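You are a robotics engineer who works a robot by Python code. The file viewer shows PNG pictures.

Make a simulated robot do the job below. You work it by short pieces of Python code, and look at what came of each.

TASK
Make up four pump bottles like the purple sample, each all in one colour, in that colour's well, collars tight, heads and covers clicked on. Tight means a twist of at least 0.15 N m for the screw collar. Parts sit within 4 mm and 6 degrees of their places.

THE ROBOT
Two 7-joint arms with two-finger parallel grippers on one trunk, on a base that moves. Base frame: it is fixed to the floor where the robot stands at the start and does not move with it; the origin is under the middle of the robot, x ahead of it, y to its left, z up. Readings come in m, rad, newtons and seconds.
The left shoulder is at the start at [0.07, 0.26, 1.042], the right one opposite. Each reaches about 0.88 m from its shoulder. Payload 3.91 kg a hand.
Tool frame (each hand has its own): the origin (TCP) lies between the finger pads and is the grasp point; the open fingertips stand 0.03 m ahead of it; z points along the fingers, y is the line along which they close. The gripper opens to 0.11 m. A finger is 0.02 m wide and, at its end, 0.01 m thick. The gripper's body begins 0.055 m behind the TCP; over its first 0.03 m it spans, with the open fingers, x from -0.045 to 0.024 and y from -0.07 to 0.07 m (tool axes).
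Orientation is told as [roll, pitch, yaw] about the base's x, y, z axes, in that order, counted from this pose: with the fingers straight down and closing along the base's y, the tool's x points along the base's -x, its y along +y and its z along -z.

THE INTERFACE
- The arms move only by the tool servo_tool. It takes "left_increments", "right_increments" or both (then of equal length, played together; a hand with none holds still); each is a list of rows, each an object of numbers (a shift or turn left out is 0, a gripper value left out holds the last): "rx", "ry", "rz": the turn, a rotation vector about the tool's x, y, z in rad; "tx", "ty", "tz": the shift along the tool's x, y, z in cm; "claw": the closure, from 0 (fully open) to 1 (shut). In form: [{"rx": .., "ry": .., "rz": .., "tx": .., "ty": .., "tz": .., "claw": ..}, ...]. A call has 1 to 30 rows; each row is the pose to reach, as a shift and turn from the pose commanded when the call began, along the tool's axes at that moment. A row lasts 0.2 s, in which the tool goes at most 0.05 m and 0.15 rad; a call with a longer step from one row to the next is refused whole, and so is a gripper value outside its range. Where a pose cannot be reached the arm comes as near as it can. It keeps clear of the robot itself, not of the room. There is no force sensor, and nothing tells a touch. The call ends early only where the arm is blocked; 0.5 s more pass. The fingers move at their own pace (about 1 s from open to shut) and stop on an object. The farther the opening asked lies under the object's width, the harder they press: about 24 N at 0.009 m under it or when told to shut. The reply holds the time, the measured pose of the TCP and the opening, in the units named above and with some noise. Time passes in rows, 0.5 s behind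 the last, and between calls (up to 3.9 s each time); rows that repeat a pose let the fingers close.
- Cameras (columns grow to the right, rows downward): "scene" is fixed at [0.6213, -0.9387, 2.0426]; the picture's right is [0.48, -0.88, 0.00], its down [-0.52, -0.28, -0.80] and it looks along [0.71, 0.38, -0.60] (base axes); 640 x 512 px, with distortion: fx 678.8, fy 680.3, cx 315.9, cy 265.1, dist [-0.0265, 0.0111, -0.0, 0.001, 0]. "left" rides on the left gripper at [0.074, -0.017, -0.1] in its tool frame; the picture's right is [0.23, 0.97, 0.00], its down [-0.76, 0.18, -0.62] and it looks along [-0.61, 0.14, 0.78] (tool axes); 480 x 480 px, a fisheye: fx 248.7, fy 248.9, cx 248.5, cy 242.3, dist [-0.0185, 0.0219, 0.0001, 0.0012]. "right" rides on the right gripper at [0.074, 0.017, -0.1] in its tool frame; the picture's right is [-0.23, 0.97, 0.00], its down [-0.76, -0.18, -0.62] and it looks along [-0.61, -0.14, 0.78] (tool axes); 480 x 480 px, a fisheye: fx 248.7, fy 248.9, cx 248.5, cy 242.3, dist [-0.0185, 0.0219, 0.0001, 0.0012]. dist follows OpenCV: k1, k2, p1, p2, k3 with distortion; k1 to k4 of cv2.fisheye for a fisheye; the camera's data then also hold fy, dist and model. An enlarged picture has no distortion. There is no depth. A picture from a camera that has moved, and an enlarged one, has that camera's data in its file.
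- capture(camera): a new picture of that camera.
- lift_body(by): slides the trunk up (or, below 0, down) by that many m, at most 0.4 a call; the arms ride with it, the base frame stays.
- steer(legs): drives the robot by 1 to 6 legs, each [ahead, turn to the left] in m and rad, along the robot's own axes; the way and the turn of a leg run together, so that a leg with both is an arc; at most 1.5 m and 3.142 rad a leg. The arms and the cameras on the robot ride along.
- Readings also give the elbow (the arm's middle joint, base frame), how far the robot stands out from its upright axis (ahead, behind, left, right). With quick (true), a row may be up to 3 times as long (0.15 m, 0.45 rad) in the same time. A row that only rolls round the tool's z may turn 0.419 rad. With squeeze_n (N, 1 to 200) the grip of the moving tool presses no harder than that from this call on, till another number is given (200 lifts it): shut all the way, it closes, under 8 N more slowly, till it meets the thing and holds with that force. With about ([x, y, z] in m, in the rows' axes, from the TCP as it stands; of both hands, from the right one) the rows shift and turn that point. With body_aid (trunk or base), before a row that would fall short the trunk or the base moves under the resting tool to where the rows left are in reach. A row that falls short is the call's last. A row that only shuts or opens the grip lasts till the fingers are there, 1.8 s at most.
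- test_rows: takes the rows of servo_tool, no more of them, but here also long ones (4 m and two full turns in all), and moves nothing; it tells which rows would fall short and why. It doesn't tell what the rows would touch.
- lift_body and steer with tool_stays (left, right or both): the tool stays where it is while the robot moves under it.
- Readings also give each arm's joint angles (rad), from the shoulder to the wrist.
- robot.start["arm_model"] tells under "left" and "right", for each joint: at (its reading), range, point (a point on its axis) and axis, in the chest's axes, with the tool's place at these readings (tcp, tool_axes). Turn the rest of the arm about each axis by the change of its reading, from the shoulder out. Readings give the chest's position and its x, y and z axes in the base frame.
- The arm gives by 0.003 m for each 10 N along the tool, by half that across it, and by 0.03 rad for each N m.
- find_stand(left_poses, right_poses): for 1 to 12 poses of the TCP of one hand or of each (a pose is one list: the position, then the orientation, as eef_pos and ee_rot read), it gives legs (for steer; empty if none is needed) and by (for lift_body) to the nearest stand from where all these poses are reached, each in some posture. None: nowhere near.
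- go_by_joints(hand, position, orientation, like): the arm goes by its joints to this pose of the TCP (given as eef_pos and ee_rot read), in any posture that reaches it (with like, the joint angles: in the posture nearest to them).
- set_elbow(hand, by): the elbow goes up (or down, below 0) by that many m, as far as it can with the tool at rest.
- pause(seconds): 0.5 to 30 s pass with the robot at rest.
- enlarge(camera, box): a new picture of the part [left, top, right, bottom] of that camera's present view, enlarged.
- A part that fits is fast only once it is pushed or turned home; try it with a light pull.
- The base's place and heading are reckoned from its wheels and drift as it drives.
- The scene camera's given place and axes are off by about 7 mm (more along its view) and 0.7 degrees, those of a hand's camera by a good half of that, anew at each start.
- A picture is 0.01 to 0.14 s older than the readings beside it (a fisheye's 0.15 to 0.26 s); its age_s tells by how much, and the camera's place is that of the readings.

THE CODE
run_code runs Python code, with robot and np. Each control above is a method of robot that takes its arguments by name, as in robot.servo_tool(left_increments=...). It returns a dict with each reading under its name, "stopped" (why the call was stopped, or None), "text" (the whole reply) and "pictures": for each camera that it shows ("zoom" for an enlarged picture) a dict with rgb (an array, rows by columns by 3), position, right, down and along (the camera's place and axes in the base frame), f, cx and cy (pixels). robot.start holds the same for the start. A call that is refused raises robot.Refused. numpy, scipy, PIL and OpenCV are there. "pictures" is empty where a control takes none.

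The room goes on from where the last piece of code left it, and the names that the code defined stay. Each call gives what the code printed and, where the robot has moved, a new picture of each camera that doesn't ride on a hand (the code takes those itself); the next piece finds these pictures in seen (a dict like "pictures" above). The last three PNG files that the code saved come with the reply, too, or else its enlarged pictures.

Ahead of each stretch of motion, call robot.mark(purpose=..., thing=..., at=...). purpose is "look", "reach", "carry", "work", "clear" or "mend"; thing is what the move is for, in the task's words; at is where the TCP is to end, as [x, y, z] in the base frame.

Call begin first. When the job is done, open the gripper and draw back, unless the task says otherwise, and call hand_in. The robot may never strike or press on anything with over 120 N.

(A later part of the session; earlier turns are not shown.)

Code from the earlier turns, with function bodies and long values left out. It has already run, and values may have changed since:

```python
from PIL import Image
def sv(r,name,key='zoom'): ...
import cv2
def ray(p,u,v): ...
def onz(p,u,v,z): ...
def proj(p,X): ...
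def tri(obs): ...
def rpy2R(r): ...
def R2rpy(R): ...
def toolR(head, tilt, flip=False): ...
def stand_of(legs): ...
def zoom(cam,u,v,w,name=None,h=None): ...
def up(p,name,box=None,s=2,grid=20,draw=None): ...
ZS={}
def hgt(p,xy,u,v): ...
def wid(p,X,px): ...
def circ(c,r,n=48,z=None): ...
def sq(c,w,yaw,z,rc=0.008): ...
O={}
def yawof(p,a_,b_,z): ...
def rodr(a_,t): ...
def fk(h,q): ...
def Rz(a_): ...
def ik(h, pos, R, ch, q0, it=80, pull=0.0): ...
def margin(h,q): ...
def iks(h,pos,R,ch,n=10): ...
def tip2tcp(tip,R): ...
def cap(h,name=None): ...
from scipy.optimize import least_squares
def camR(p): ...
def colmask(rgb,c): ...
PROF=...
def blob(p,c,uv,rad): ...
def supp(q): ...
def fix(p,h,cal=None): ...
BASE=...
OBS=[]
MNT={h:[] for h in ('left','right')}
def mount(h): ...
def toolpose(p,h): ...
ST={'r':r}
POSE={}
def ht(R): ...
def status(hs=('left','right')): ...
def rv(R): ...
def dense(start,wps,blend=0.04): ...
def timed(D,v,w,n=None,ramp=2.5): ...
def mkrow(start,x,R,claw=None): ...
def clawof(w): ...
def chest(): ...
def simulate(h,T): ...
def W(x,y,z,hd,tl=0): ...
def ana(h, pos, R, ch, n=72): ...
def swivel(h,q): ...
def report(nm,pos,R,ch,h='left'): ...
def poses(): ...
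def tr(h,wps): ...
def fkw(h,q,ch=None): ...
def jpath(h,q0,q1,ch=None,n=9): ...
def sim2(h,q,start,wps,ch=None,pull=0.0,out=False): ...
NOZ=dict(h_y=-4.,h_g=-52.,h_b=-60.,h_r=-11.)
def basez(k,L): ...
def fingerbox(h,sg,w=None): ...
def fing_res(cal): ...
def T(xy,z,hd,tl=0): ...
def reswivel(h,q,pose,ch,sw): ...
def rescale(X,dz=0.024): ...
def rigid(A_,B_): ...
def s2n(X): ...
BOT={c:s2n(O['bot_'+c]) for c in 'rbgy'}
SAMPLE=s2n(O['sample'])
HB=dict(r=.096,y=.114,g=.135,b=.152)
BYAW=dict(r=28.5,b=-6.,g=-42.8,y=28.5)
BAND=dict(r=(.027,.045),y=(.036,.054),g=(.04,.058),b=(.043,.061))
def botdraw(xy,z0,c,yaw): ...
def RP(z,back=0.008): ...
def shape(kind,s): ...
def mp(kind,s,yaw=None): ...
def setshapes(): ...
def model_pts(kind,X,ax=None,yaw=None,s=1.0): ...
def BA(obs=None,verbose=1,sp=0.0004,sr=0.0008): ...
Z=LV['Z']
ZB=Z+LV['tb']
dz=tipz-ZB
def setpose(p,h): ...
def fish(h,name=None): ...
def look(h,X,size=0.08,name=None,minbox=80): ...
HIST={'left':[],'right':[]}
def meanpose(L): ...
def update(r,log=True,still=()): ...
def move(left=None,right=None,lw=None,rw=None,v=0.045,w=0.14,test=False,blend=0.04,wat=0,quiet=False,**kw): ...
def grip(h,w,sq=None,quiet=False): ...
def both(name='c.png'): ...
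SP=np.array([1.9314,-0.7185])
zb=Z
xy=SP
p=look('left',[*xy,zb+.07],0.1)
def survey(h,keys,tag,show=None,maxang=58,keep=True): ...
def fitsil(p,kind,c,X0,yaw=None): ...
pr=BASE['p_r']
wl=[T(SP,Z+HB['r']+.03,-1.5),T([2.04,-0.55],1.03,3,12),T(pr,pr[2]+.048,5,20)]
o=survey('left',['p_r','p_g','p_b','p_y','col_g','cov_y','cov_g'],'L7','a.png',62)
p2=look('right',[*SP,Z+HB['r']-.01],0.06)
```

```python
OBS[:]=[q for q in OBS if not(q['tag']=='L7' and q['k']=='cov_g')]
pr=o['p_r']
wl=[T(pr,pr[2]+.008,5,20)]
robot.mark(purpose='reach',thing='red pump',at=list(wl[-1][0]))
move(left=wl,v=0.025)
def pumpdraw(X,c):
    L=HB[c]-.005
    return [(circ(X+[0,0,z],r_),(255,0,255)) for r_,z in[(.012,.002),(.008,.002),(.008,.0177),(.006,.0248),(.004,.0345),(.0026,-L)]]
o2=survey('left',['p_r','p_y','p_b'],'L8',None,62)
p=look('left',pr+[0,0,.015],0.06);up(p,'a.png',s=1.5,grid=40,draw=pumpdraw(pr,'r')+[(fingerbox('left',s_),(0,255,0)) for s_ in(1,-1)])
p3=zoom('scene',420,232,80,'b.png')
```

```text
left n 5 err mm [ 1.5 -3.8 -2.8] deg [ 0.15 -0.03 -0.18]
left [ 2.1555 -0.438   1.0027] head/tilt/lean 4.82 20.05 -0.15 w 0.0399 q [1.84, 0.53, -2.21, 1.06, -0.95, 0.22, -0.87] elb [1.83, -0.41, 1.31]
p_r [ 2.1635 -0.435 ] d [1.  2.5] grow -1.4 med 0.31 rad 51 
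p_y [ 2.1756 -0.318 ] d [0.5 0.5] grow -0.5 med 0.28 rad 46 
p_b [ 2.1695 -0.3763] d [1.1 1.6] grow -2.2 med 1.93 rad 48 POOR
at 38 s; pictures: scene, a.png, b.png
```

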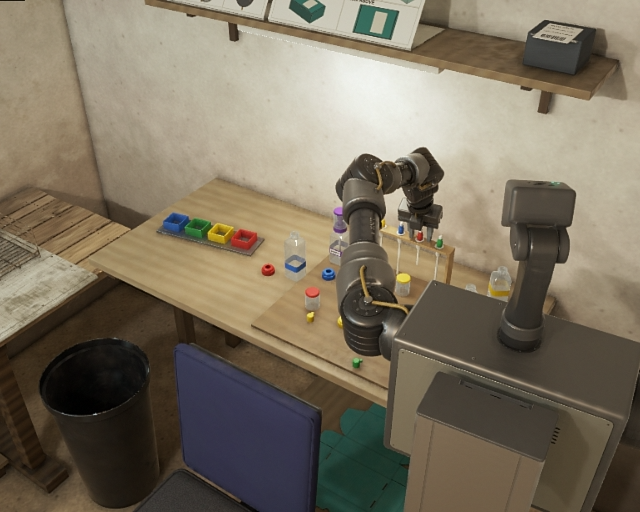

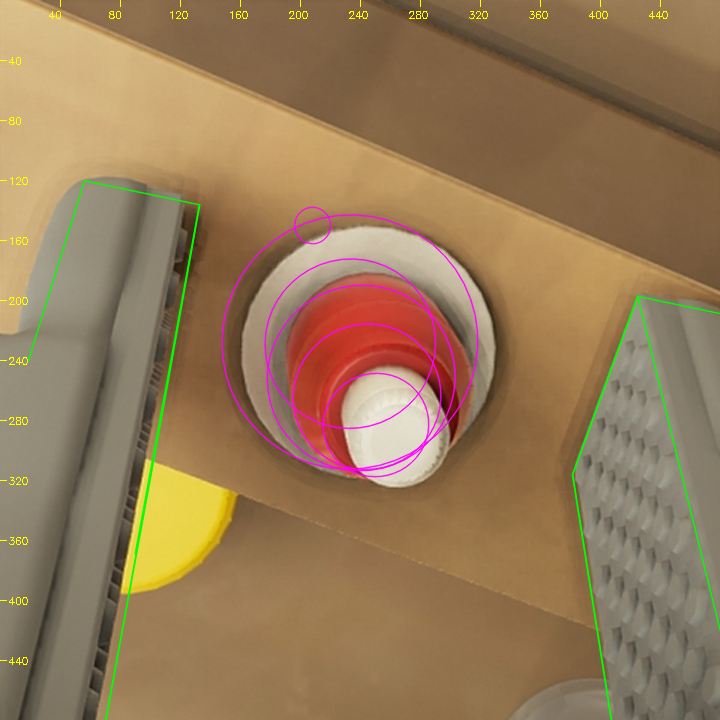

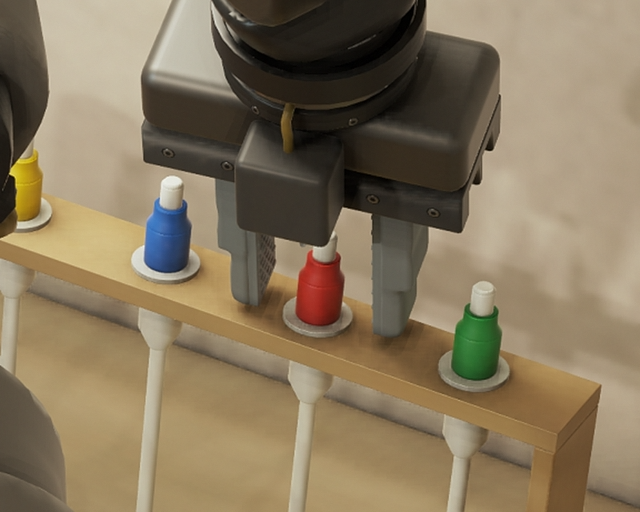

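```python
def shifted(h,d): return (POSE[h][0]+np.array(d,float),POSE[h][1])
def nudge_grip(h,d,w,sq=None):
    row=mkrow(POSE[h],*shifted(h,d));kw={} if sq is None else dict(squeeze_n=sq)
    r=robot.servo_tool(**{h+'_increments':[row,dict(row,claw=clawof(w))]},**kw);update(r,still=[x for x in POSE if x!=h]);status([h]);return r
nudge_grip('left',[-.001,.0015,.0015],0,15)
def tips(h='left'): return POSE[h][0]+.03*POSE[h][1][:,2]
o2=survey('left',['p_r'],'x',None,62,keep=False);print(tips())
p=look('left',pr+[0,0,.015],0.06);up(p,'a.png',s=1.5,grid=40,draw=pumpdraw(o2['p_r'],'r'))
p3=zoom('scene',420,250,106,'b.png')
```

```text
left [ 2.1542 -0.435   1.0052] head/tilt/lean 4.74 20.01 0.01 w 0.0145 q [1.84, 0.54, -2.21, 1.06, -0.95, 0.23, -0.87] elb [1.83, -0.4, 1.31]
p_r [ 2.1623 -0.4337] d [-0.2  3.8] grow 0.6 med 0.98 rad 52 POOR
[ 2.1644 -0.4342  0.977 ]
at 40 s; pictures: scene, a.png, b.png
```

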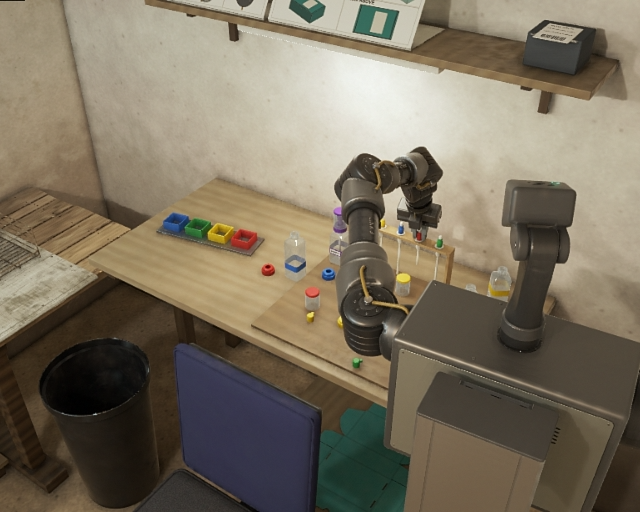

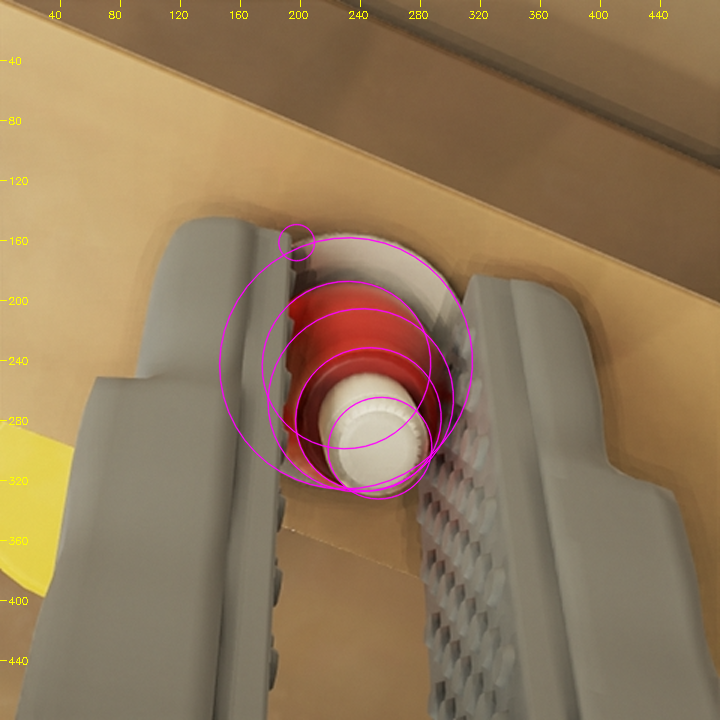

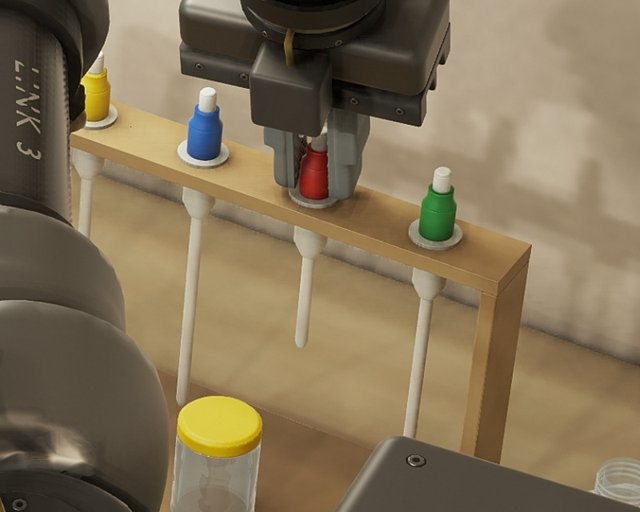

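```python
HELD={}
def hold(X):
    x,R=POSE['left'];HELD.update(off=R.T@(np.array(X)-x),R=R.copy(),hd=ht(R)[0]);print('held at',HELD['off'])
def PP(X,hd=None):
    # left pose that puts the held part's base at X, upright, with the hand at heading hd
    R=Rz(np.radians(0 if hd is None else hd-HELD['hd']))@HELD['R'];return (np.array(X,float)-R@HELD['off'],R)
def heldX(): return POSE['left'][0]+POSE['left'][1]@HELD['off']
X0=np.array([2.1628,-0.4343,pr[2]]);hold(X0)
L=HB['r']-.005;NT=Z+HB['r']
wl=[PP(X0+[0,0,L+.012]),PP(X0+[0,0,L+.035]),PP([2.06,-0.53,X0[2]+L+.03],0),PP([*SP,NT+L+.05],-8),PP([*SP,NT+L+.008],-8)]
robot.mark(purpose='carry',thing='red pump',at=list(wl[-1][0]))
move(left=wl,v=0.04,blend=0.02)
X=heldX()
p=look('left',[*SP,NT+.03],0.08);up(p,'a.png',s=1.5,grid=40,draw=botdraw(SP,Z,'r',-15)[:3]+pumpdraw(X,'r'))
p2=look('right',[*SP,NT+.012],0.07);up(p2,'b.png',s=1.5,grid=40,draw=botdraw(SP,Z,'r',-15)[:3]+pumpdraw(X,'r'));both()
```

```text
held at [-0.0042 -0.      0.0368]
left n 16 err mm [-0.8 -1.6 -3.9] deg [ 0.23 -0.32  0.21]
left [ 1.922  -0.7189  1.025 ] head/tilt/lean -7.79 20.3 -0.26 w 0.0145 q [1.97, 0.28, -1.95, 2.15, -1.2, -0.17, 0.12] elb [1.85, -0.49, 1.37]
at 44 s; pictures: scene, a.png, b.png, c.png
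```

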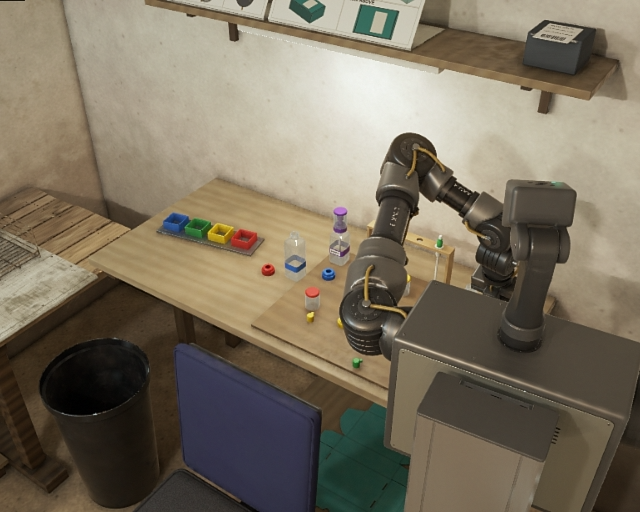

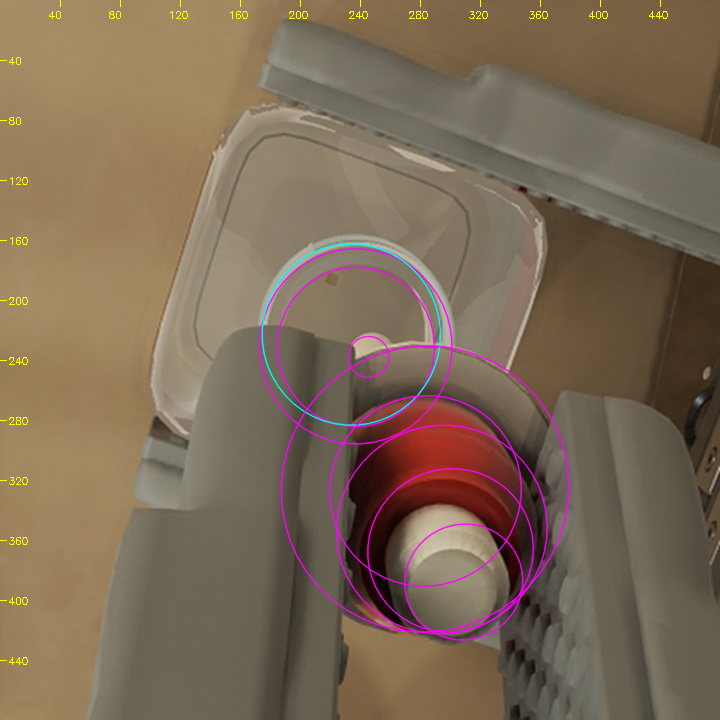

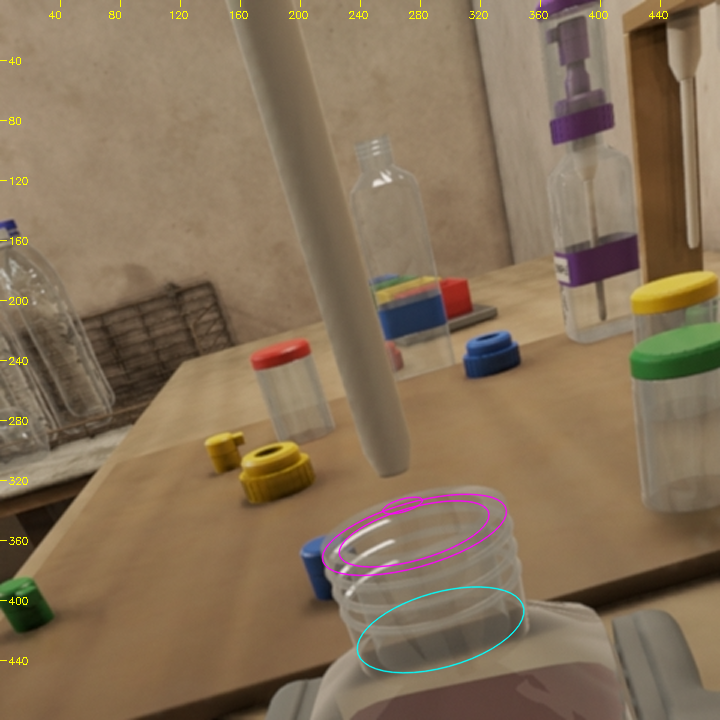

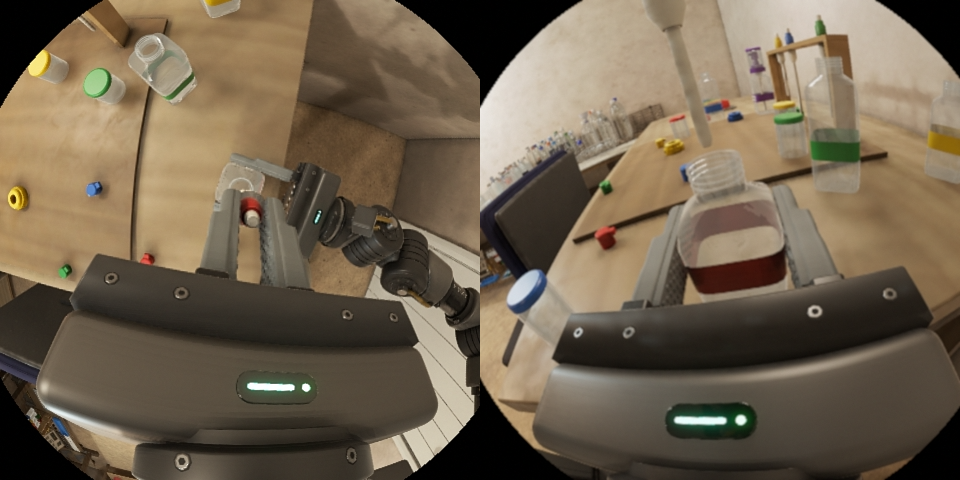

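```python
pm=ZS['mid'];Xs=onz(pm,291,82,.971);print('L red',hgt(pm,Xs,276,218)-.969, 'L green',hgt(pm,onz(pm,396,119,.971),371,315)-.969)
print('tip z',hgt(p2,SP,262,314),'neck z',hgt(p2,SP,279,351))
robot.mark(purpose='carry',thing='red pump',at=list(POSE['left'][0]+[.0017,.0015,-.095]))
move(left=[shifted('left',[.0017,.0015,-.02]),shifted('left',[.0017,.0015,-.0945])],v=0.022)
X=heldX();print(X,NT)
p=look('left',[*SP,NT+.01],0.07);up(p,'a.png',s=1.5,grid=40,draw=botdraw(SP,Z,'r',-15)[:3]+pumpdraw(X,'r'))
p2=look('right',[*SP,NT+.005],0.06);up(p2,'b.png',s=1.5,grid=40,draw=botdraw(SP,Z,'r',-15)[:3]+pumpdraw(X,'r'))
```

```text
L red -0.08679999999999999 L green -0.12659999999999993
tip z 0.9023 neck z 0.8947
left n 7 err mm [-0.3  0.8  0.7] deg [-0.06 -0.08  0.  ]
left [ 1.9235 -0.7166  0.9312] head/tilt/lean -7.79 20.38 -0.21 w 0.0145 q [1.77, 0.26, -2.05, 2.08, -1.13, -0.38, 0.06] elb [1.87, -0.5, 1.29]
[ 1.9323 -0.7177  0.8953] 0.894317249094988
at 45 s; pictures: scene, a.png, b.png
```

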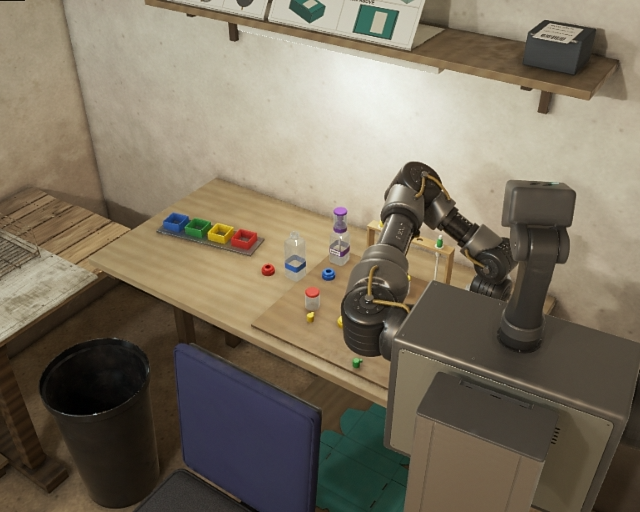

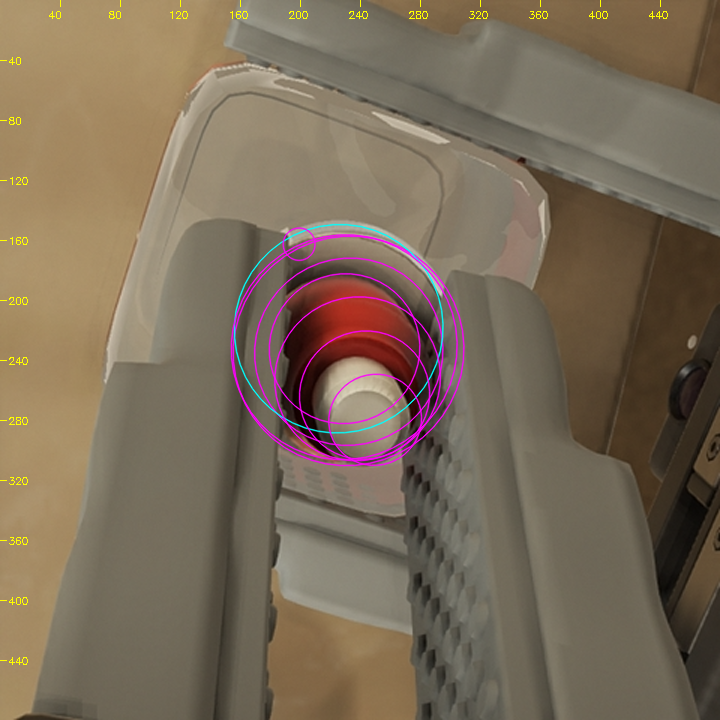

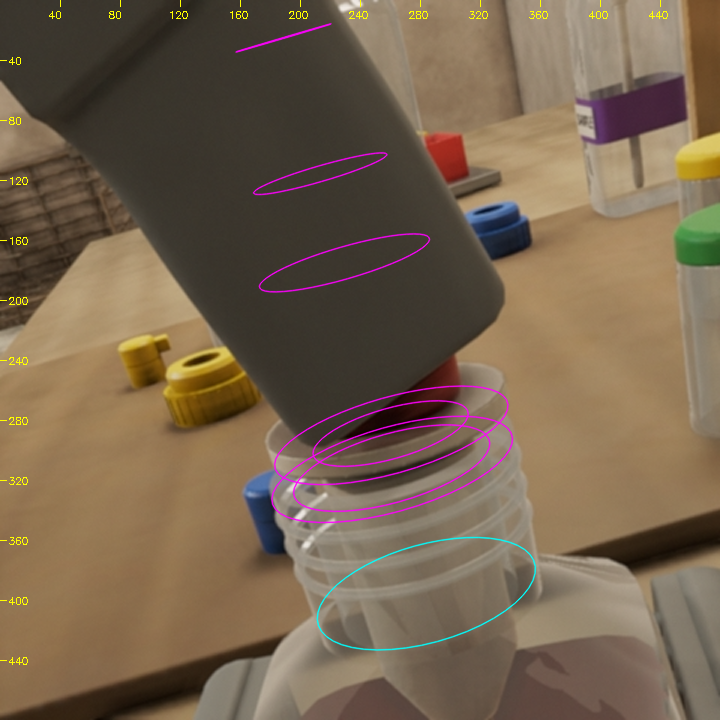

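```python
nudge_grip('left',[0,0,-.002],0.04)
def boxpts(xr,yr,zr,st=0.006):
    g=[np.linspace(a_,b_,max(2,int(np.ceil(abs(b_-a_)/st))+1)) for a_,b_ in(xr,yr,zr)];G=np.stack(np.meshgrid(*g,indexing='ij'),-1)
    m=np.ones(G.shape[:3],bool);m[1:-1,1:-1,1:-1]=False;return G[m]
_HP={}
def handpts(w,h='left'):
    key=(round(w,3),h)
    if key in _HP: return _HP[key]
    P=[];cy=-.017 if h=='left' else .017
    for s in(1,-1):
        P+=[boxpts((-.01,.01),(s*w/2,s*(w/2+.011)),(.005,.03),.003),boxpts((-.011,.011),(s*w/2,s*(w/2+.02)),(-.045,.005)),boxpts((-.014,.014),(s*w/2,s*(w/2+.022)),(-.056,-.045))]
    P+=[boxpts((-.024,.024),(-.07,.07),(-.115,-.055)),boxpts((-.045,-.024),(-.02,.02),(-.1,-.055)),boxpts((.056,.096),(cy-.02,cy+.02),(-.13,-.094),.01),boxpts((.03,.06),(cy-.012,cy+.012),(-.14,-.11),.01)]
    P+=[circ([0,0,z],.045,24) for z in np.arange(-.15,-.11,.012)]+[circ([0,0,z],.058,24) for z in np.arange(-.24,-.15,.015)]
    _HP[key]=np.concatenate(P);return _HP[key]
def sd_cyl(P,xy,r,z0,z1):
    a_=np.hypot(P[:,0]-xy[0],P[:,1]-xy[1])-r;b_=np.maximum(P[:,2]-z1,z0-P[:,2]);return np.hypot(np.maximum(a_,0),np.maximum(b_,0))+np.minimum(np.maximum(a_,b_),0)
def sd_box(P,c,yaw,hx,hy,z0,z1,rc=0):
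    Q=(P[:,:2]-np.array(c[:2]))@Rz(np.radians(yaw))[:2,:2];d=np.abs(Q)-[hx-rc,hy-rc];a_=np.linalg.norm(np.maximum(d,0),axis=1)+np.minimum(d.max(1),0)-rc
    b_=np.maximum(P[:,2]-z1,z0-P[:,2]);return np.hypot(np.maximum(a_,0),np.maximum(b_,0))+np.minimum(np.maximum(a_,b_),0)
GONE={'p_r','bot_r'};DONE={}
def obstacles():
    ob={}
    for k,X in BASE.items():
        if k in GONE: continue
        kind=k.split('_')[0];r_,H=dict(col=(.0205,.022),cov=(.02,.056),h=(.016,.02),p=(.009,.035))[kind]
        ob[k]=lambda P,X=X,r_=r_,H=H:sd_cyl(P,X,r_,X[2],X[2]+H)
        if kind=='p': ob[k+'_tube']=lambda P,X=X,k=k:sd_cyl(P,X,.004,X[2]-HB[k[-1]]+.007,X[2])
    for c in BOT:
        if 'bot_'+c not in GONE: ob['bot_'+c]=lambda P,c=c:np.minimum(sd_box(P,BOT[c],BYAW[c],.0255,.0255,Z,Z+HB[c]-.02,.01),sd_cyl(P,BOT[c],.0135,Z,Z+HB[c]))
    for c,xy in DONE.items(): ob['done_'+c]=lambda P,xy=xy,c=c:np.minimum(sd_cyl(P,xy,.032,Z,Z+HB[c]),sd_cyl(P,xy,.021,Z,Z+HB[c]+.066))
    ob['sample']=lambda P:np.minimum(sd_cyl(P,SAMPLE,.032,Z,ZB+.12),sd_cyl(P,SAMPLE,.021,Z,ZB+.185))
    a_,b_=BASE['p_y'],BASE['p_g'];u=(a_-b_)[:2]/np.linalg.norm((a_-b_)[:2]);c_=(a_+b_)[:2]/2;yw=np.degrees(np.arctan2(u[1],u[0]))
    ob['bar']=lambda P:sd_box(P,c_,yw,.13,.02,a_[2]-.008,a_[2])
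    for s in(1,-1): ob['post%d'%s]=lambda P,s=s:sd_box(P,c_+s*u*.126,yw,.004,.02,Z,a_[2])
    ob['table']=lambda P:sd_box(P,(2.057,-0.156),-5.1,.31,.635,Z-.03,Z)
    ob['board']=lambda P:sd_box(P,(1.985,-0.345),-5.3,.225,.23,Z,ZB)
    ob['wall']=lambda P:2.31+(P[:,1]+.817)*.09-P[:,0]
    return ob
from scipy.spatial import cKDTree
def clear(wps,w,skip=(),start=None,extra=None,top=4,h='left'):
    D=dense(start or POSE[h],wps)[::6]+[wps[-1]] if start is not False else wps
    ob={k:f for k,f in obstacles().items() if k not in skip};oh='right' if h=='left' else 'left'
    if 'other' not in skip:
        tree=cKDTree(handpts(ST['r'][oh+'_width'],oh)@POSE[oh][1].T+POSE[oh][0]);ob['other']=lambda P:tree.query(P)[0]
    H=handpts(w,h) if extra is None else np.r_[handpts(w,h),extra];best={k:9 for k in ob}
    for x,R in D:
        P=H@R.T+x
        for k,f in ob.items(): best[k]=min(best[k],f(P).min())
    return [(k,round(v*1000)) for k,v in sorted(best.items(),key=lambda t:t[1])[:top]]
# scene re-measurement of the red collar and blue bottle, tied to parts known in the present frame
p=zoom('scene',300,275,106);up(p,'a.png',s=1.5,grid=40)
d=[]
for k in('col_b','cov_r','col_r'):
    rr=fitsil(p,k.split('_')[0],k[-1],BASE[k]+[-.01,0,0]);print(k,rr['X'],BASE[k]-rr['X'],rr['rms']);d.append(rr['X'])
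sh=(BASE['col_b']-d[0]+BASE['cov_r']-d[1])/2;BASE['col_r']=d[2]+sh;print(BASE['col_r']);ps=p
BOT['b']=BASE['col_r'][:2]+rescale(O['bot_b'])[:2]-rescale(O['col_r'])[:2];print(BOT['b'])
q=np.array(ST['r']['left_joint angles'])
for hd in (10,20,30,40):
    for tl in (40,50,60):
        pose=T(BASE['col_r'],Z+.011,hd,tl);qq,e,P=ik('left',*pose,chest(),[1.38,.96,-2.3,.74,-.24,0,-.48],pull=.05)
        print(hd,tl,'err %.3f'%e,qq.round(2),clear([pose],.056,('col_r',),start=False,top=3))
```

```text
left [ 1.9245 -0.7175  0.9297] head/tilt/lean -7.84 20.32 -0.25 w 0.0395 q [1.77, 0.26, -2.05, 2.07, -1.13, -0.38, 0.06] elb [1.87, -0.51, 1.29]
col_b [ 2.0513 -0.2054  0.8084] [0.028  0.0111 0.    ] 0.19724855082844783
cov_r [ 1.9086 -0.2291  0.8084] [0.0277 0.0119 0.    ] 0.11904829798305627
col_r [ 1.9946 -0.0286  0.7987] [0.0239 0.0091 0.    ] 0.1833951562917946
[ 2.0225 -0.0171  0.7987]
[ 2.0462 -0.0995]
10 40 err 0.011 [ 1.1   1.01 -2.08  0.36  0.    0.57 -1.17] [('table', 5), ('bot_b', 9), ('board', 49)]
10 50 err 0.002 [ 0.91  0.94 -1.63  0.16  0.    0.64 -1.42] [('table', 3), ('bot_b', 11), ('board', 39)]
10 60 err 0.002 [ 0.77  0.93 -1.2   0.18  0.    0.63 -1.7 ] [('table', 2), ('bot_b', 13), ('board', 25)]
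20 40 err 0.000 [ 1.1   0.99 -1.84  0.36 -0.25  0.43 -1.3 ] [('table', 5), ('bot_b', 7), ('board', 48)]
20 50 err 0.000 [ 0.96  1.1  -1.67  0.6  -0.04  0.24 -1.31] [('table', 3), ('bot_b', 7), ('board', 38)]
20 60 err 0.000 [ 0.81  1.09 -1.62  0.61  0.24  0.16 -1.25] [('table', 2), ('bot_b', 7), ('board', 23)]
30 40 err 0.000 [ 1.11  1.04 -1.71  0.54 -0.37  0.17 -1.27] [('bot_b', -5), ('table', 5), ('board', 48)]
30 50 err 0.000 [ 0.97  1.13 -1.63  0.75 -0.12 -0.01 -1.24] [('table', 3), ('bot_b', 4), ('board', 36)]
30 60 err 0.000 [ 0.84  1.13 -1.61  0.79  0.15 -0.11 -1.21] [('table', 2), ('bot_b', 4), ('board', 23)]
40 40 err 0.000 [ 1.12  1.03 -1.66  0.6  -0.45 -0.01 -1.15] [('bot_b', -19), ('table', 5), ('board', 44)]
40 50 err 0.000 [ 1.    1.11 -1.6   0.81 -0.21 -0.21 -1.13] [('bot_b', -9), ('table', 3), ('board', 29)]
40 60 err 0.000 [ 0.88  1.12 -1.6   0.87  0.05 -0.34 -1.14] [('bot_b', -2), ('table', 2), ('board', 15)]
at 46 s; pictures: scene, a.png
```

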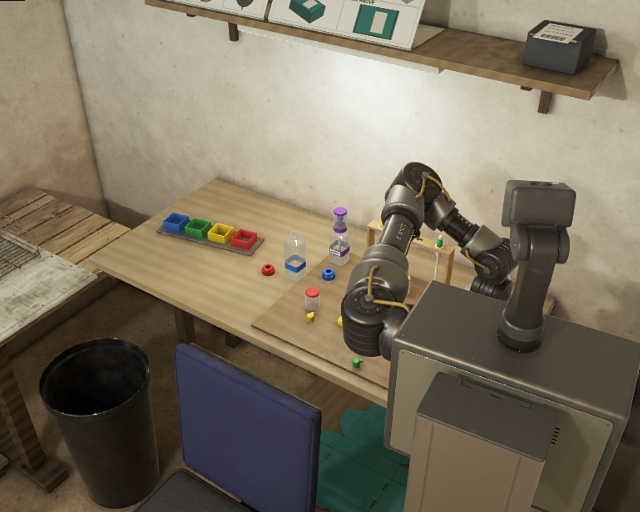

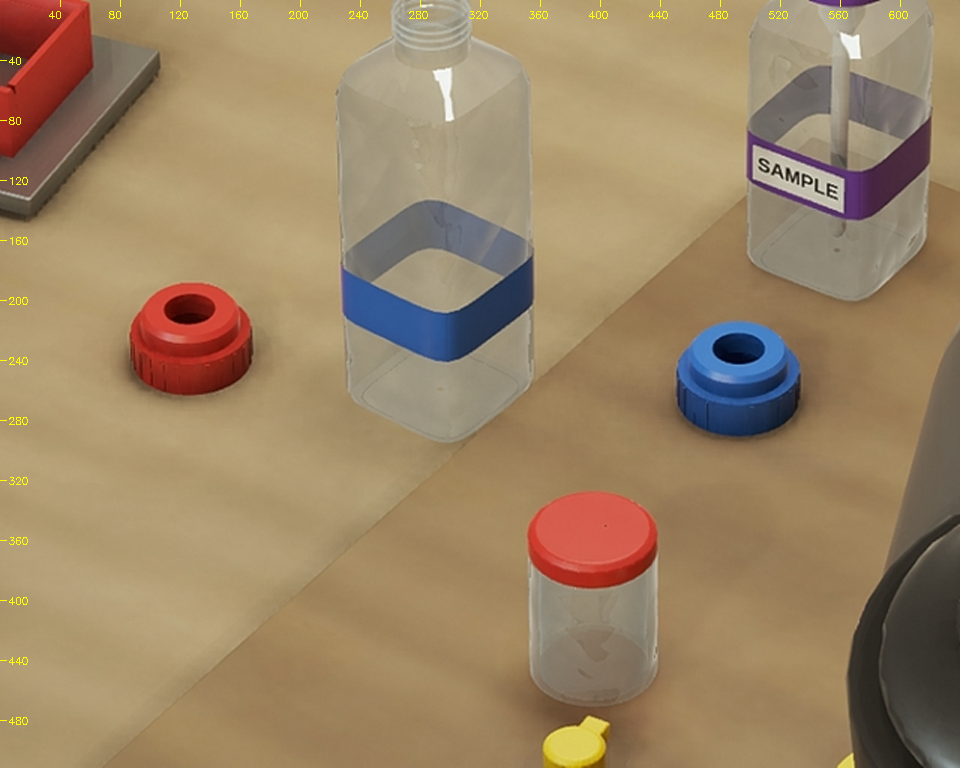

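```python
BYAW['b']=round((yawof(ps,(240,196),(283,207),Z+.07)+yawof(ps,(310,206),(350,183),Z+.07))/2,1);print(BYAW['b'],yawof(ps,(240,272),(287,292),Z),yawof(ps,(313,289),(352,258),Z))
def fwd(hd): return np.array([np.cos(np.radians(hd)),np.sin(np.radians(hd))])
def back(pose,d): return (pose[0]-d*pose[1][:,2],pose[1])
g=T(BASE['col_r'][:2]+.005*fwd(18),Z+.0115,18,50);hv=back(g,.055)
wl=[T(SP,NT+.055,-8,20),T([1.93,-0.40],.95,5,35),T([1.94,-0.10],.90,18,50),hv]
print(clear(wl,.052),clear([g],.052,('col_r',),start=hv))
move(left=wl+[g],test=True)
```

```text
-5.8 -5.8 -8.5
[('bot_b', 25), ('other', 33), ('col_r', 35), ('cov_r', 38)] [('table', 4), ('bot_b', 9), ('board', 38), ('cov_r', 79)]
left 21 rows; sim [ 1.0654  1.0171 -2.2599  0.4451  0.2879  0.2981 -0.8366] 9.517297363634703e-05
every row is in reach
at 46 s; pictures: scene
```

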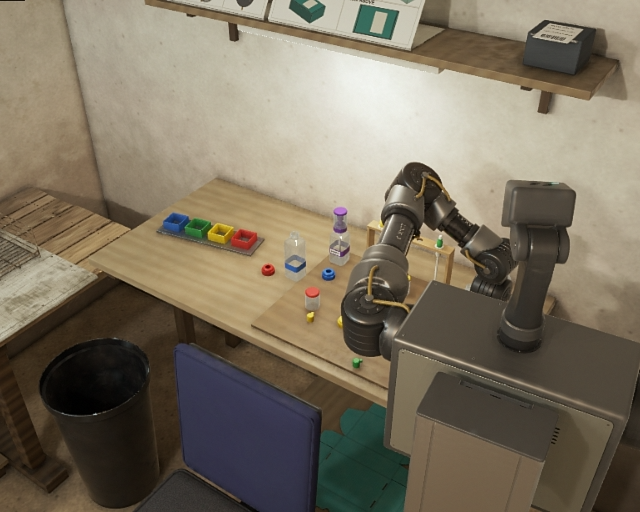

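```python
robot.mark(purpose='reach',thing='red collar',at=list(g[0]))
move(left=wl,lw=0.052,blend=0.06)
o=survey('left',['col_r'],'L9','a.png',62);both()
p=look('left',[*BOT['b'],Z+.06],0.16);BAND['b']=(.055,.075);up(p,'b.png',s=1.5,grid=40,draw=botdraw(BOT['b'],Z,'b',BYAW['b']))
```

```text
left n 20 err mm [-1.8 -0.4 -2.1] deg [-0.07  0.25 -0.06]
left [ 1.9635 -0.0361  0.8628] head/tilt/lean 17.94 49.74 -0.01 w 0.0516 q [1.29, 1.28, -2.18, 0.97, 0.1, 0.1, -1.16] elb [1.62, -0.22, 1.18]
col_r [ 2.0237 -0.0146] d [1.2 2.5] grow -0.8 med 0.27 rad 124
at 51 s; pictures: scene, a.png, c.png, b.png
```

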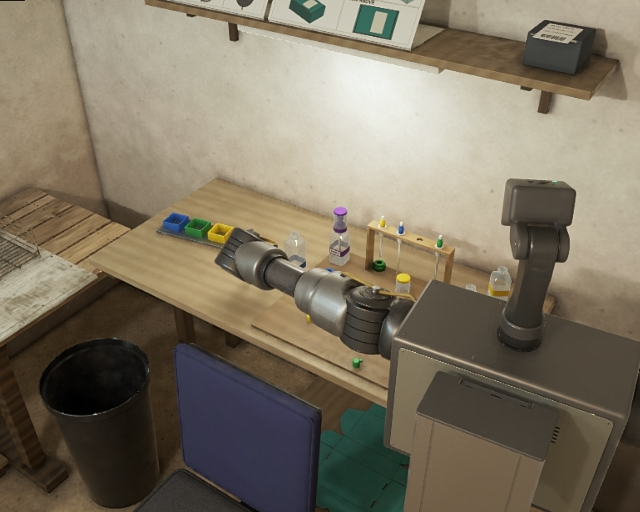

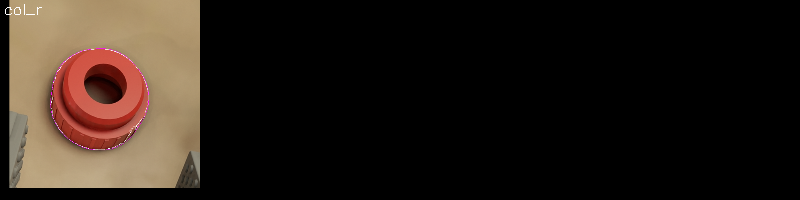

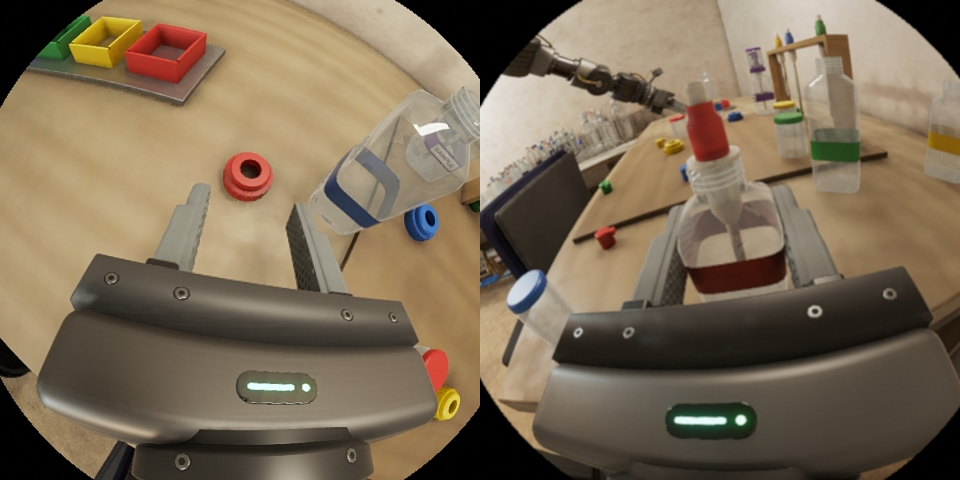

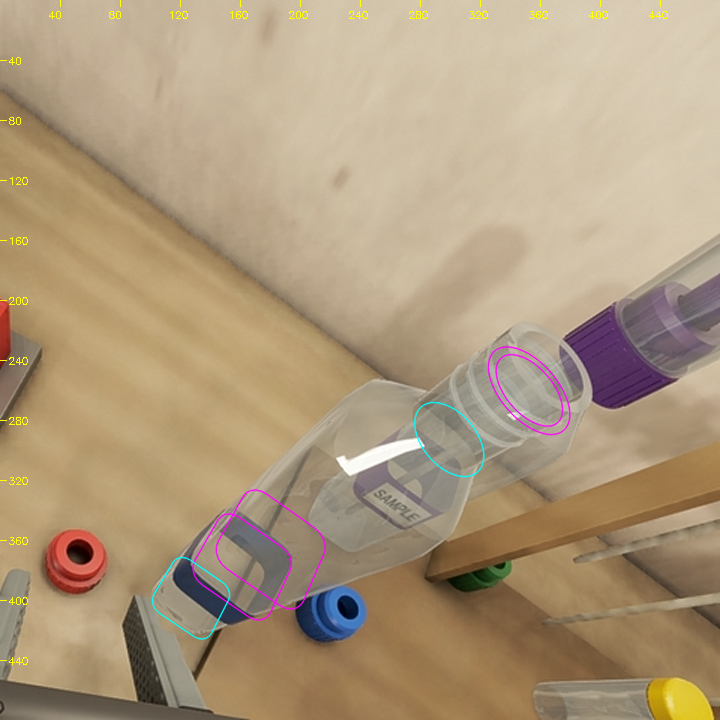

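```python
HB.update(b=.1555,g=.1355,y=.1155)
for c in BAND: BAND[c]=BAND['r']
X=o['col_r'];g=T(X[:2]+.005*fwd(18),Z+.0115,18,50)
move(left=[g],v=0.025)
o=survey('left',['col_r'],'L10','a.png',62);print('rel',POSE['left'][1].T@(o['col_r']-POSE['left'][0]),'tips',tips());both()
```

```text
left n 5 err mm [1.7 1.1 0.5] deg [ 0.02 -0.1  -0.18]
left [ 2.0083 -0.0191  0.83  ] head/tilt/lean 17.82 50.1 0.01 w 0.0516 q [0.99, 0.98, -2.04, 0.34, 0.2, 0.39, -0.98] elb [1.69, -0.27, 1.09]
col_r [ 2.0256 -0.0144] d [3.1 2.7] grow -12.8 med 1.44 rad 123 POOR
rel [-0.0125  0.0008  0.0338] tips [ 2.0302 -0.0121  0.8108]
at 52 s; pictures: scene, a.png, c.png
```

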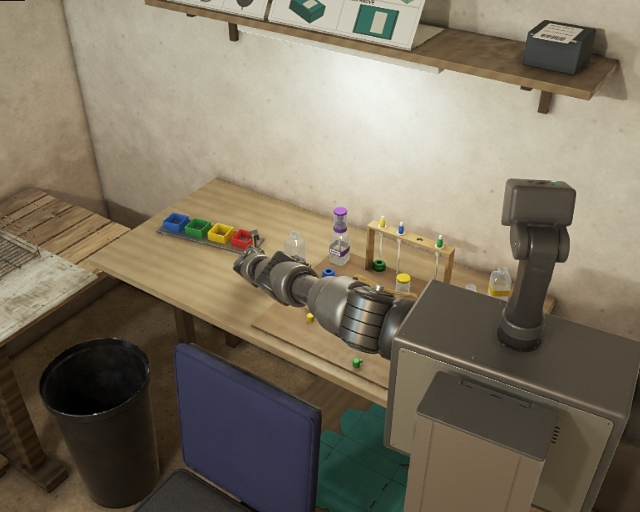

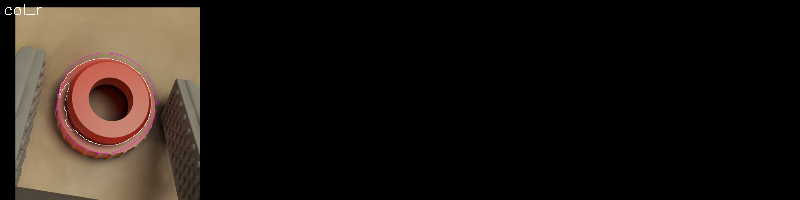

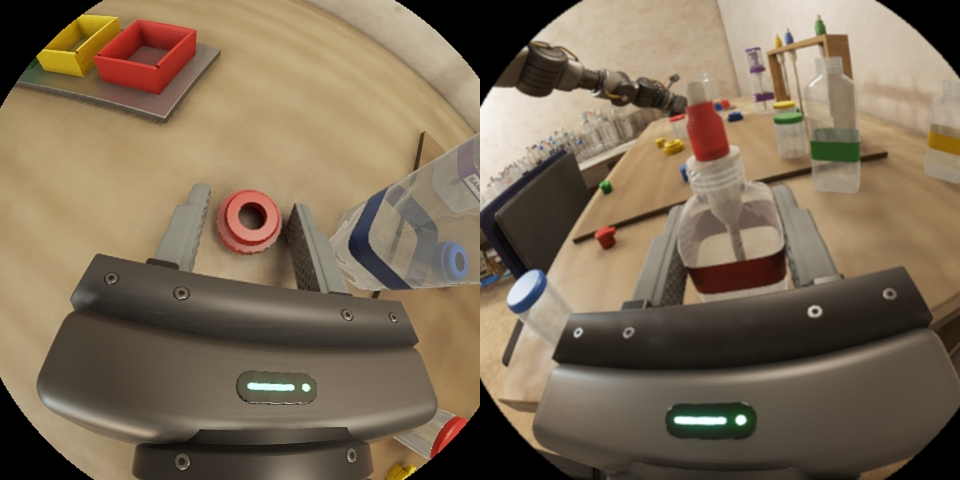

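```python
grip('left',0,15)
from scipy.ndimage import map_coordinates
def edgefit(p,X0,circles,rng=(14,6,3),freez=False,freer=False):
    im=cv2.GaussianBlur(p['rgb'].astype(np.float32),(0,0),1.0);X=np.array(X0,float);rr_=np.array([c[0] for c in circles],float)
    for N in rng:
        tg=[]
        for j,c in enumerate(circles):
            q=proj(p,circ(X+[0,0,c[1]],rr_[j],72));t=np.roll(q[:-1],-1,0)-np.roll(q[:-1],1,0);q=q[:-1];n=np.c_[t[:,1],-t[:,0]];n/=np.linalg.norm(n,axis=1)[:,None]
            s=np.arange(-N,N+.01,.25);S_=q[:,None]+n[:,None]*s[None,:,None]
            V=np.stack([map_coordinates(im[...,k],[S_[...,1],S_[...,0]],order=1,mode='nearest') for k in range(3)],-1)
            G=np.linalg.norm(np.gradient(V,axis=1),axis=2)*np.exp(-.5*(s/N)**2);i=G.argmax(1);wt=np.minimum(G.max(1)/np.percentile(G.max(1),60),1)
            if len(c)>2:
                a_=np.arange(72)*5.;wt=wt*(np.abs((a_-c[2]+180)%360-180)<c[3])
            tg.append((q+n*s[i][:,None],n,wt))
        def f(v):
            Y=X+np.r_[v[:2],v[2] if freez else 0]*1e-3
            return np.concatenate([((proj(p,circ(Y+[0,0,c[1]],rr_[j]+(v[3+j]*1e-3 if freer else 0),72))[:-1]-q)*n).sum(1)*wt for j,(c,(q,n,wt)) in enumerate(zip(circles,tg))]+[v[2:]*.3])
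        s=least_squares(f,np.zeros(3+len(circles)),loss='cauchy',f_scale=1.0);X=X+np.r_[s.x[:2],s.x[2] if freez else 0]*1e-3
        if freer: rr_=rr_+s.x[3:]*1e-3
    return X,round(float(np.median(np.abs(s.fun))),2),rr_
def rings(X,cs,col=(255,0,255)): return [(circ(np.array(X)+[0,0,c[1]],c[0]),col) for c in cs]
COLC=[(.0087,.0212),(.015,.0212),(.0203,.0128)]
X=np.array([2.0256,-.0144,Z]);p=look('left',X+[0,0,.015],0.06)
X,m_,rr_=edgefit(p,X,COLC,freer=True);print(X,m_,rr_,tips())
up(p,'a.png',s=1.5,grid=40,draw=rings(X,COLC));hold(X)
p2=look('right',[*SP,NT+.012],0.06);Xp=np.array([*SP,NT]);up(p2,'b.png',s=1.5,grid=40,draw=botdraw(SP,Z,'r',-15)[:3]+pumpdraw(Xp,'r'))
```

```text
left [ 2.0082 -0.0193  0.83  ] head/tilt/lean 18.04 50.17 0.04 w 0.0381 q [1.0, 1.0, -2.06, 0.38, 0.2, 0.36, -0.98] elb [1.69, -0.27, 1.1]
[ 2.0245 -0.0143  0.7987] 0.48 [0.008  0.0141 0.0195] [ 2.0301 -0.0122  0.8108]
held at [-0.0131  0.0002  0.0331]
at 54 s; pictures: scene, a.png, b.png
```

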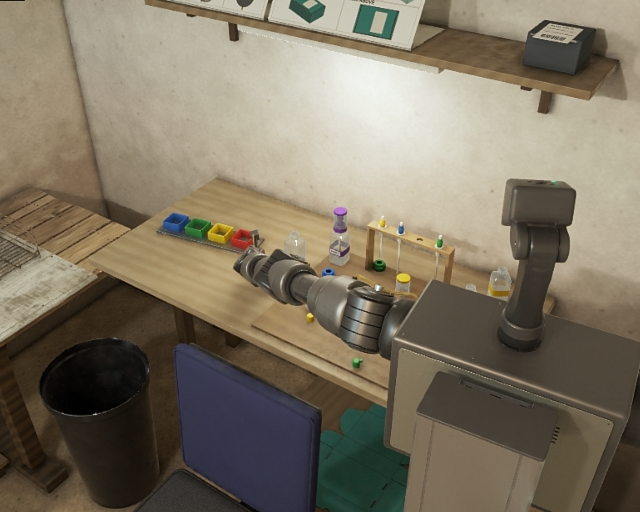

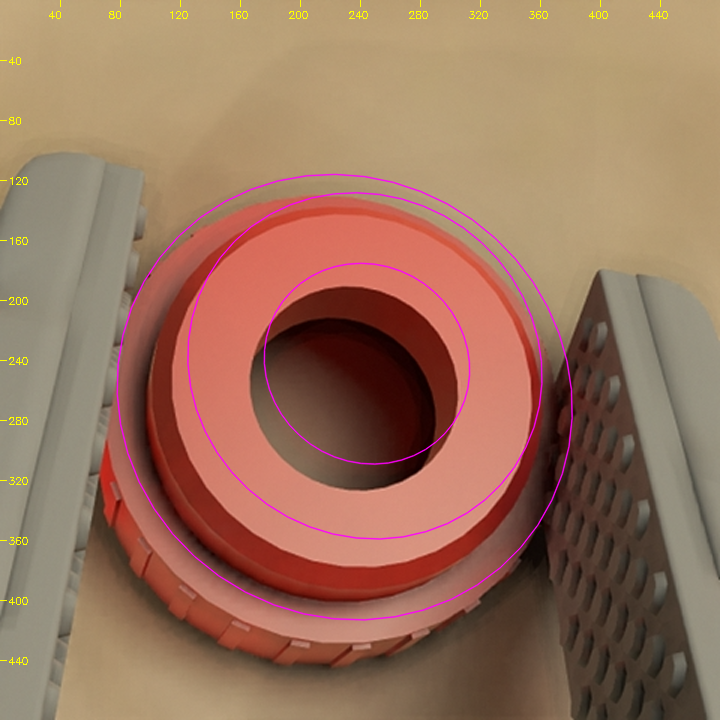

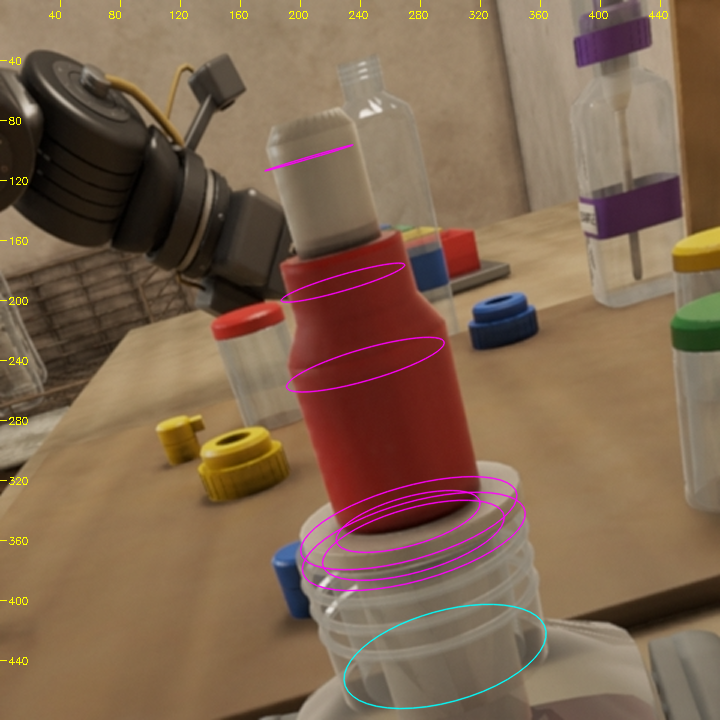

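```python
X=onz(p,236,259,Z+.0212);X[2]=Z
X,m_,rr_=edgefit(p,X,COLC,rng=(6,3),freer=True);print(X,m_,rr_,tips());hold(X)
def heldpts(r_,H):
    P=np.concatenate([circ([0,0,z],r_,16) for z in np.linspace(0,H,max(2,int(H/.01)))]);return P@HELD['R']+HELD['off']
for hd in(-30,-15,0,15):
    wl=[PP(X+[-.03,-.01,.045]),PP([1.94,-.10,.90]),PP([1.93,-.42,.95],(hd+18)/2),PP([*SP,.96],hd),PP([*SP,.941],hd)]
    print(hd,clear(wl,.038,('col_r',),extra=heldpts(.0205,.021)),clear([PP([*SP,NT-.008],hd)],.038,start=False,top=2));move(left=wl+[PP([*SP,NT-.008],hd)],test=True)
```

```text
[ 2.022  -0.0143  0.7987] 0.15 [0.0088 0.0152 0.0202] [ 2.0301 -0.0122  0.8108]
held at [-0.0146 -0.0005  0.0314]
-30 [('table', 0), ('bot_b', 17), ('board', 40), ('cov_r', 47)] [('other', 30), ('cov_b', 84)]
left 22 rows; sim [ 1.4296  0.6663 -2.0631  2.2628 -0.2303 -1.042  -1.2536] 0.00017882153533657134
every row is in reach
-15 [('table', 0), ('bot_b', 17), ('board', 40), ('cov_r', 48)] [('other', 33), ('cov_b', 84)]
left 22 rows; sim [ 1.8047 -0.0496 -2.5437  2.2708 -0.9933 -1.1951  0.4747] 0.00018395133592710188
every row is in reach
0 [('table', 0), ('bot_b', 17), ('board', 40), ('cov_r', 48)] [('other', 29), ('cov_b', 83)]
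left 22 rows; sim [ 1.7717 -0.307  -2.5486  2.2204 -1.4506 -0.9306  1.2309] 0.003578584283969075
every row is in reach
15 [('table', 0), ('bot_b', 17), ('board', 40), ('other', 45)] [('other', 17), ('cov_b', 85)]
left 22 rows; sim [ 1.7905 -0.3905 -2.5068  2.1213 -1.4558 -0.6451  1.3747] 0.010168210370569466
left hand would fall short: row 15, 16 (row 15: joint 3, 5 at its end (1 is at the shoulder); short by 0.032 m and 0.017 rad; another posture of the arm reaches the last pose; with body_aid the robot looks for a place from which the rows are in reach)
at 54 s; pictures: scene
```

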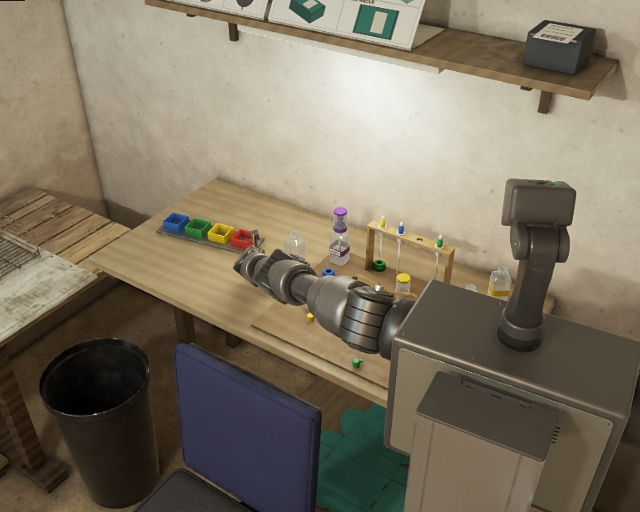

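```python
GONE.add('col_r');hd=-35
wl=[PP(X+[-.02,-.006,.045]),PP([1.94,-.10,.90]),PP([1.93,-.42,.95],(hd+18)/2),PP([*SP,.962],hd),PP([*SP,.940],hd)]
robot.mark(purpose='carry',thing='red collar',at=list(wl[-1][0]))
move(left=wl,blend=0.05)
X=heldX();print(X)
PUMPC=[(.012,.0025),(.008,.0185),(.006,.0265),(.004,.0365)]
p=look('left',X,0.07);up(p,'a.png',s=1.5,grid=40,draw=rings(X,COLC)+rings([*SP,NT],PUMPC,(0,255,255)))
p2=look('right',[*SP,NT+.035],0.07);up(p2,'b.png',s=1.5,grid=40,draw=rings(X,[(.0203,0),(.0203,.0128),(.015,.0212)])+rings([*SP,NT],PUMPC,(0,255,255)));both()
```

```text
left n 20 err mm [4.1 1.  1.4] deg [0.06 0.25 0.27]
left [ 1.9232 -0.7095  0.9727] head/tilt/lean -34.73 49.93 0.13 w 0.0381 q [1.58, 0.69, -1.98, 2.33, -0.52, -0.9, -1.03] elb [1.81, -0.35, 1.23]
[ 1.9355 -0.7175  0.9414]
at 58 s; pictures: scene, a.png, b.png, c.png
```

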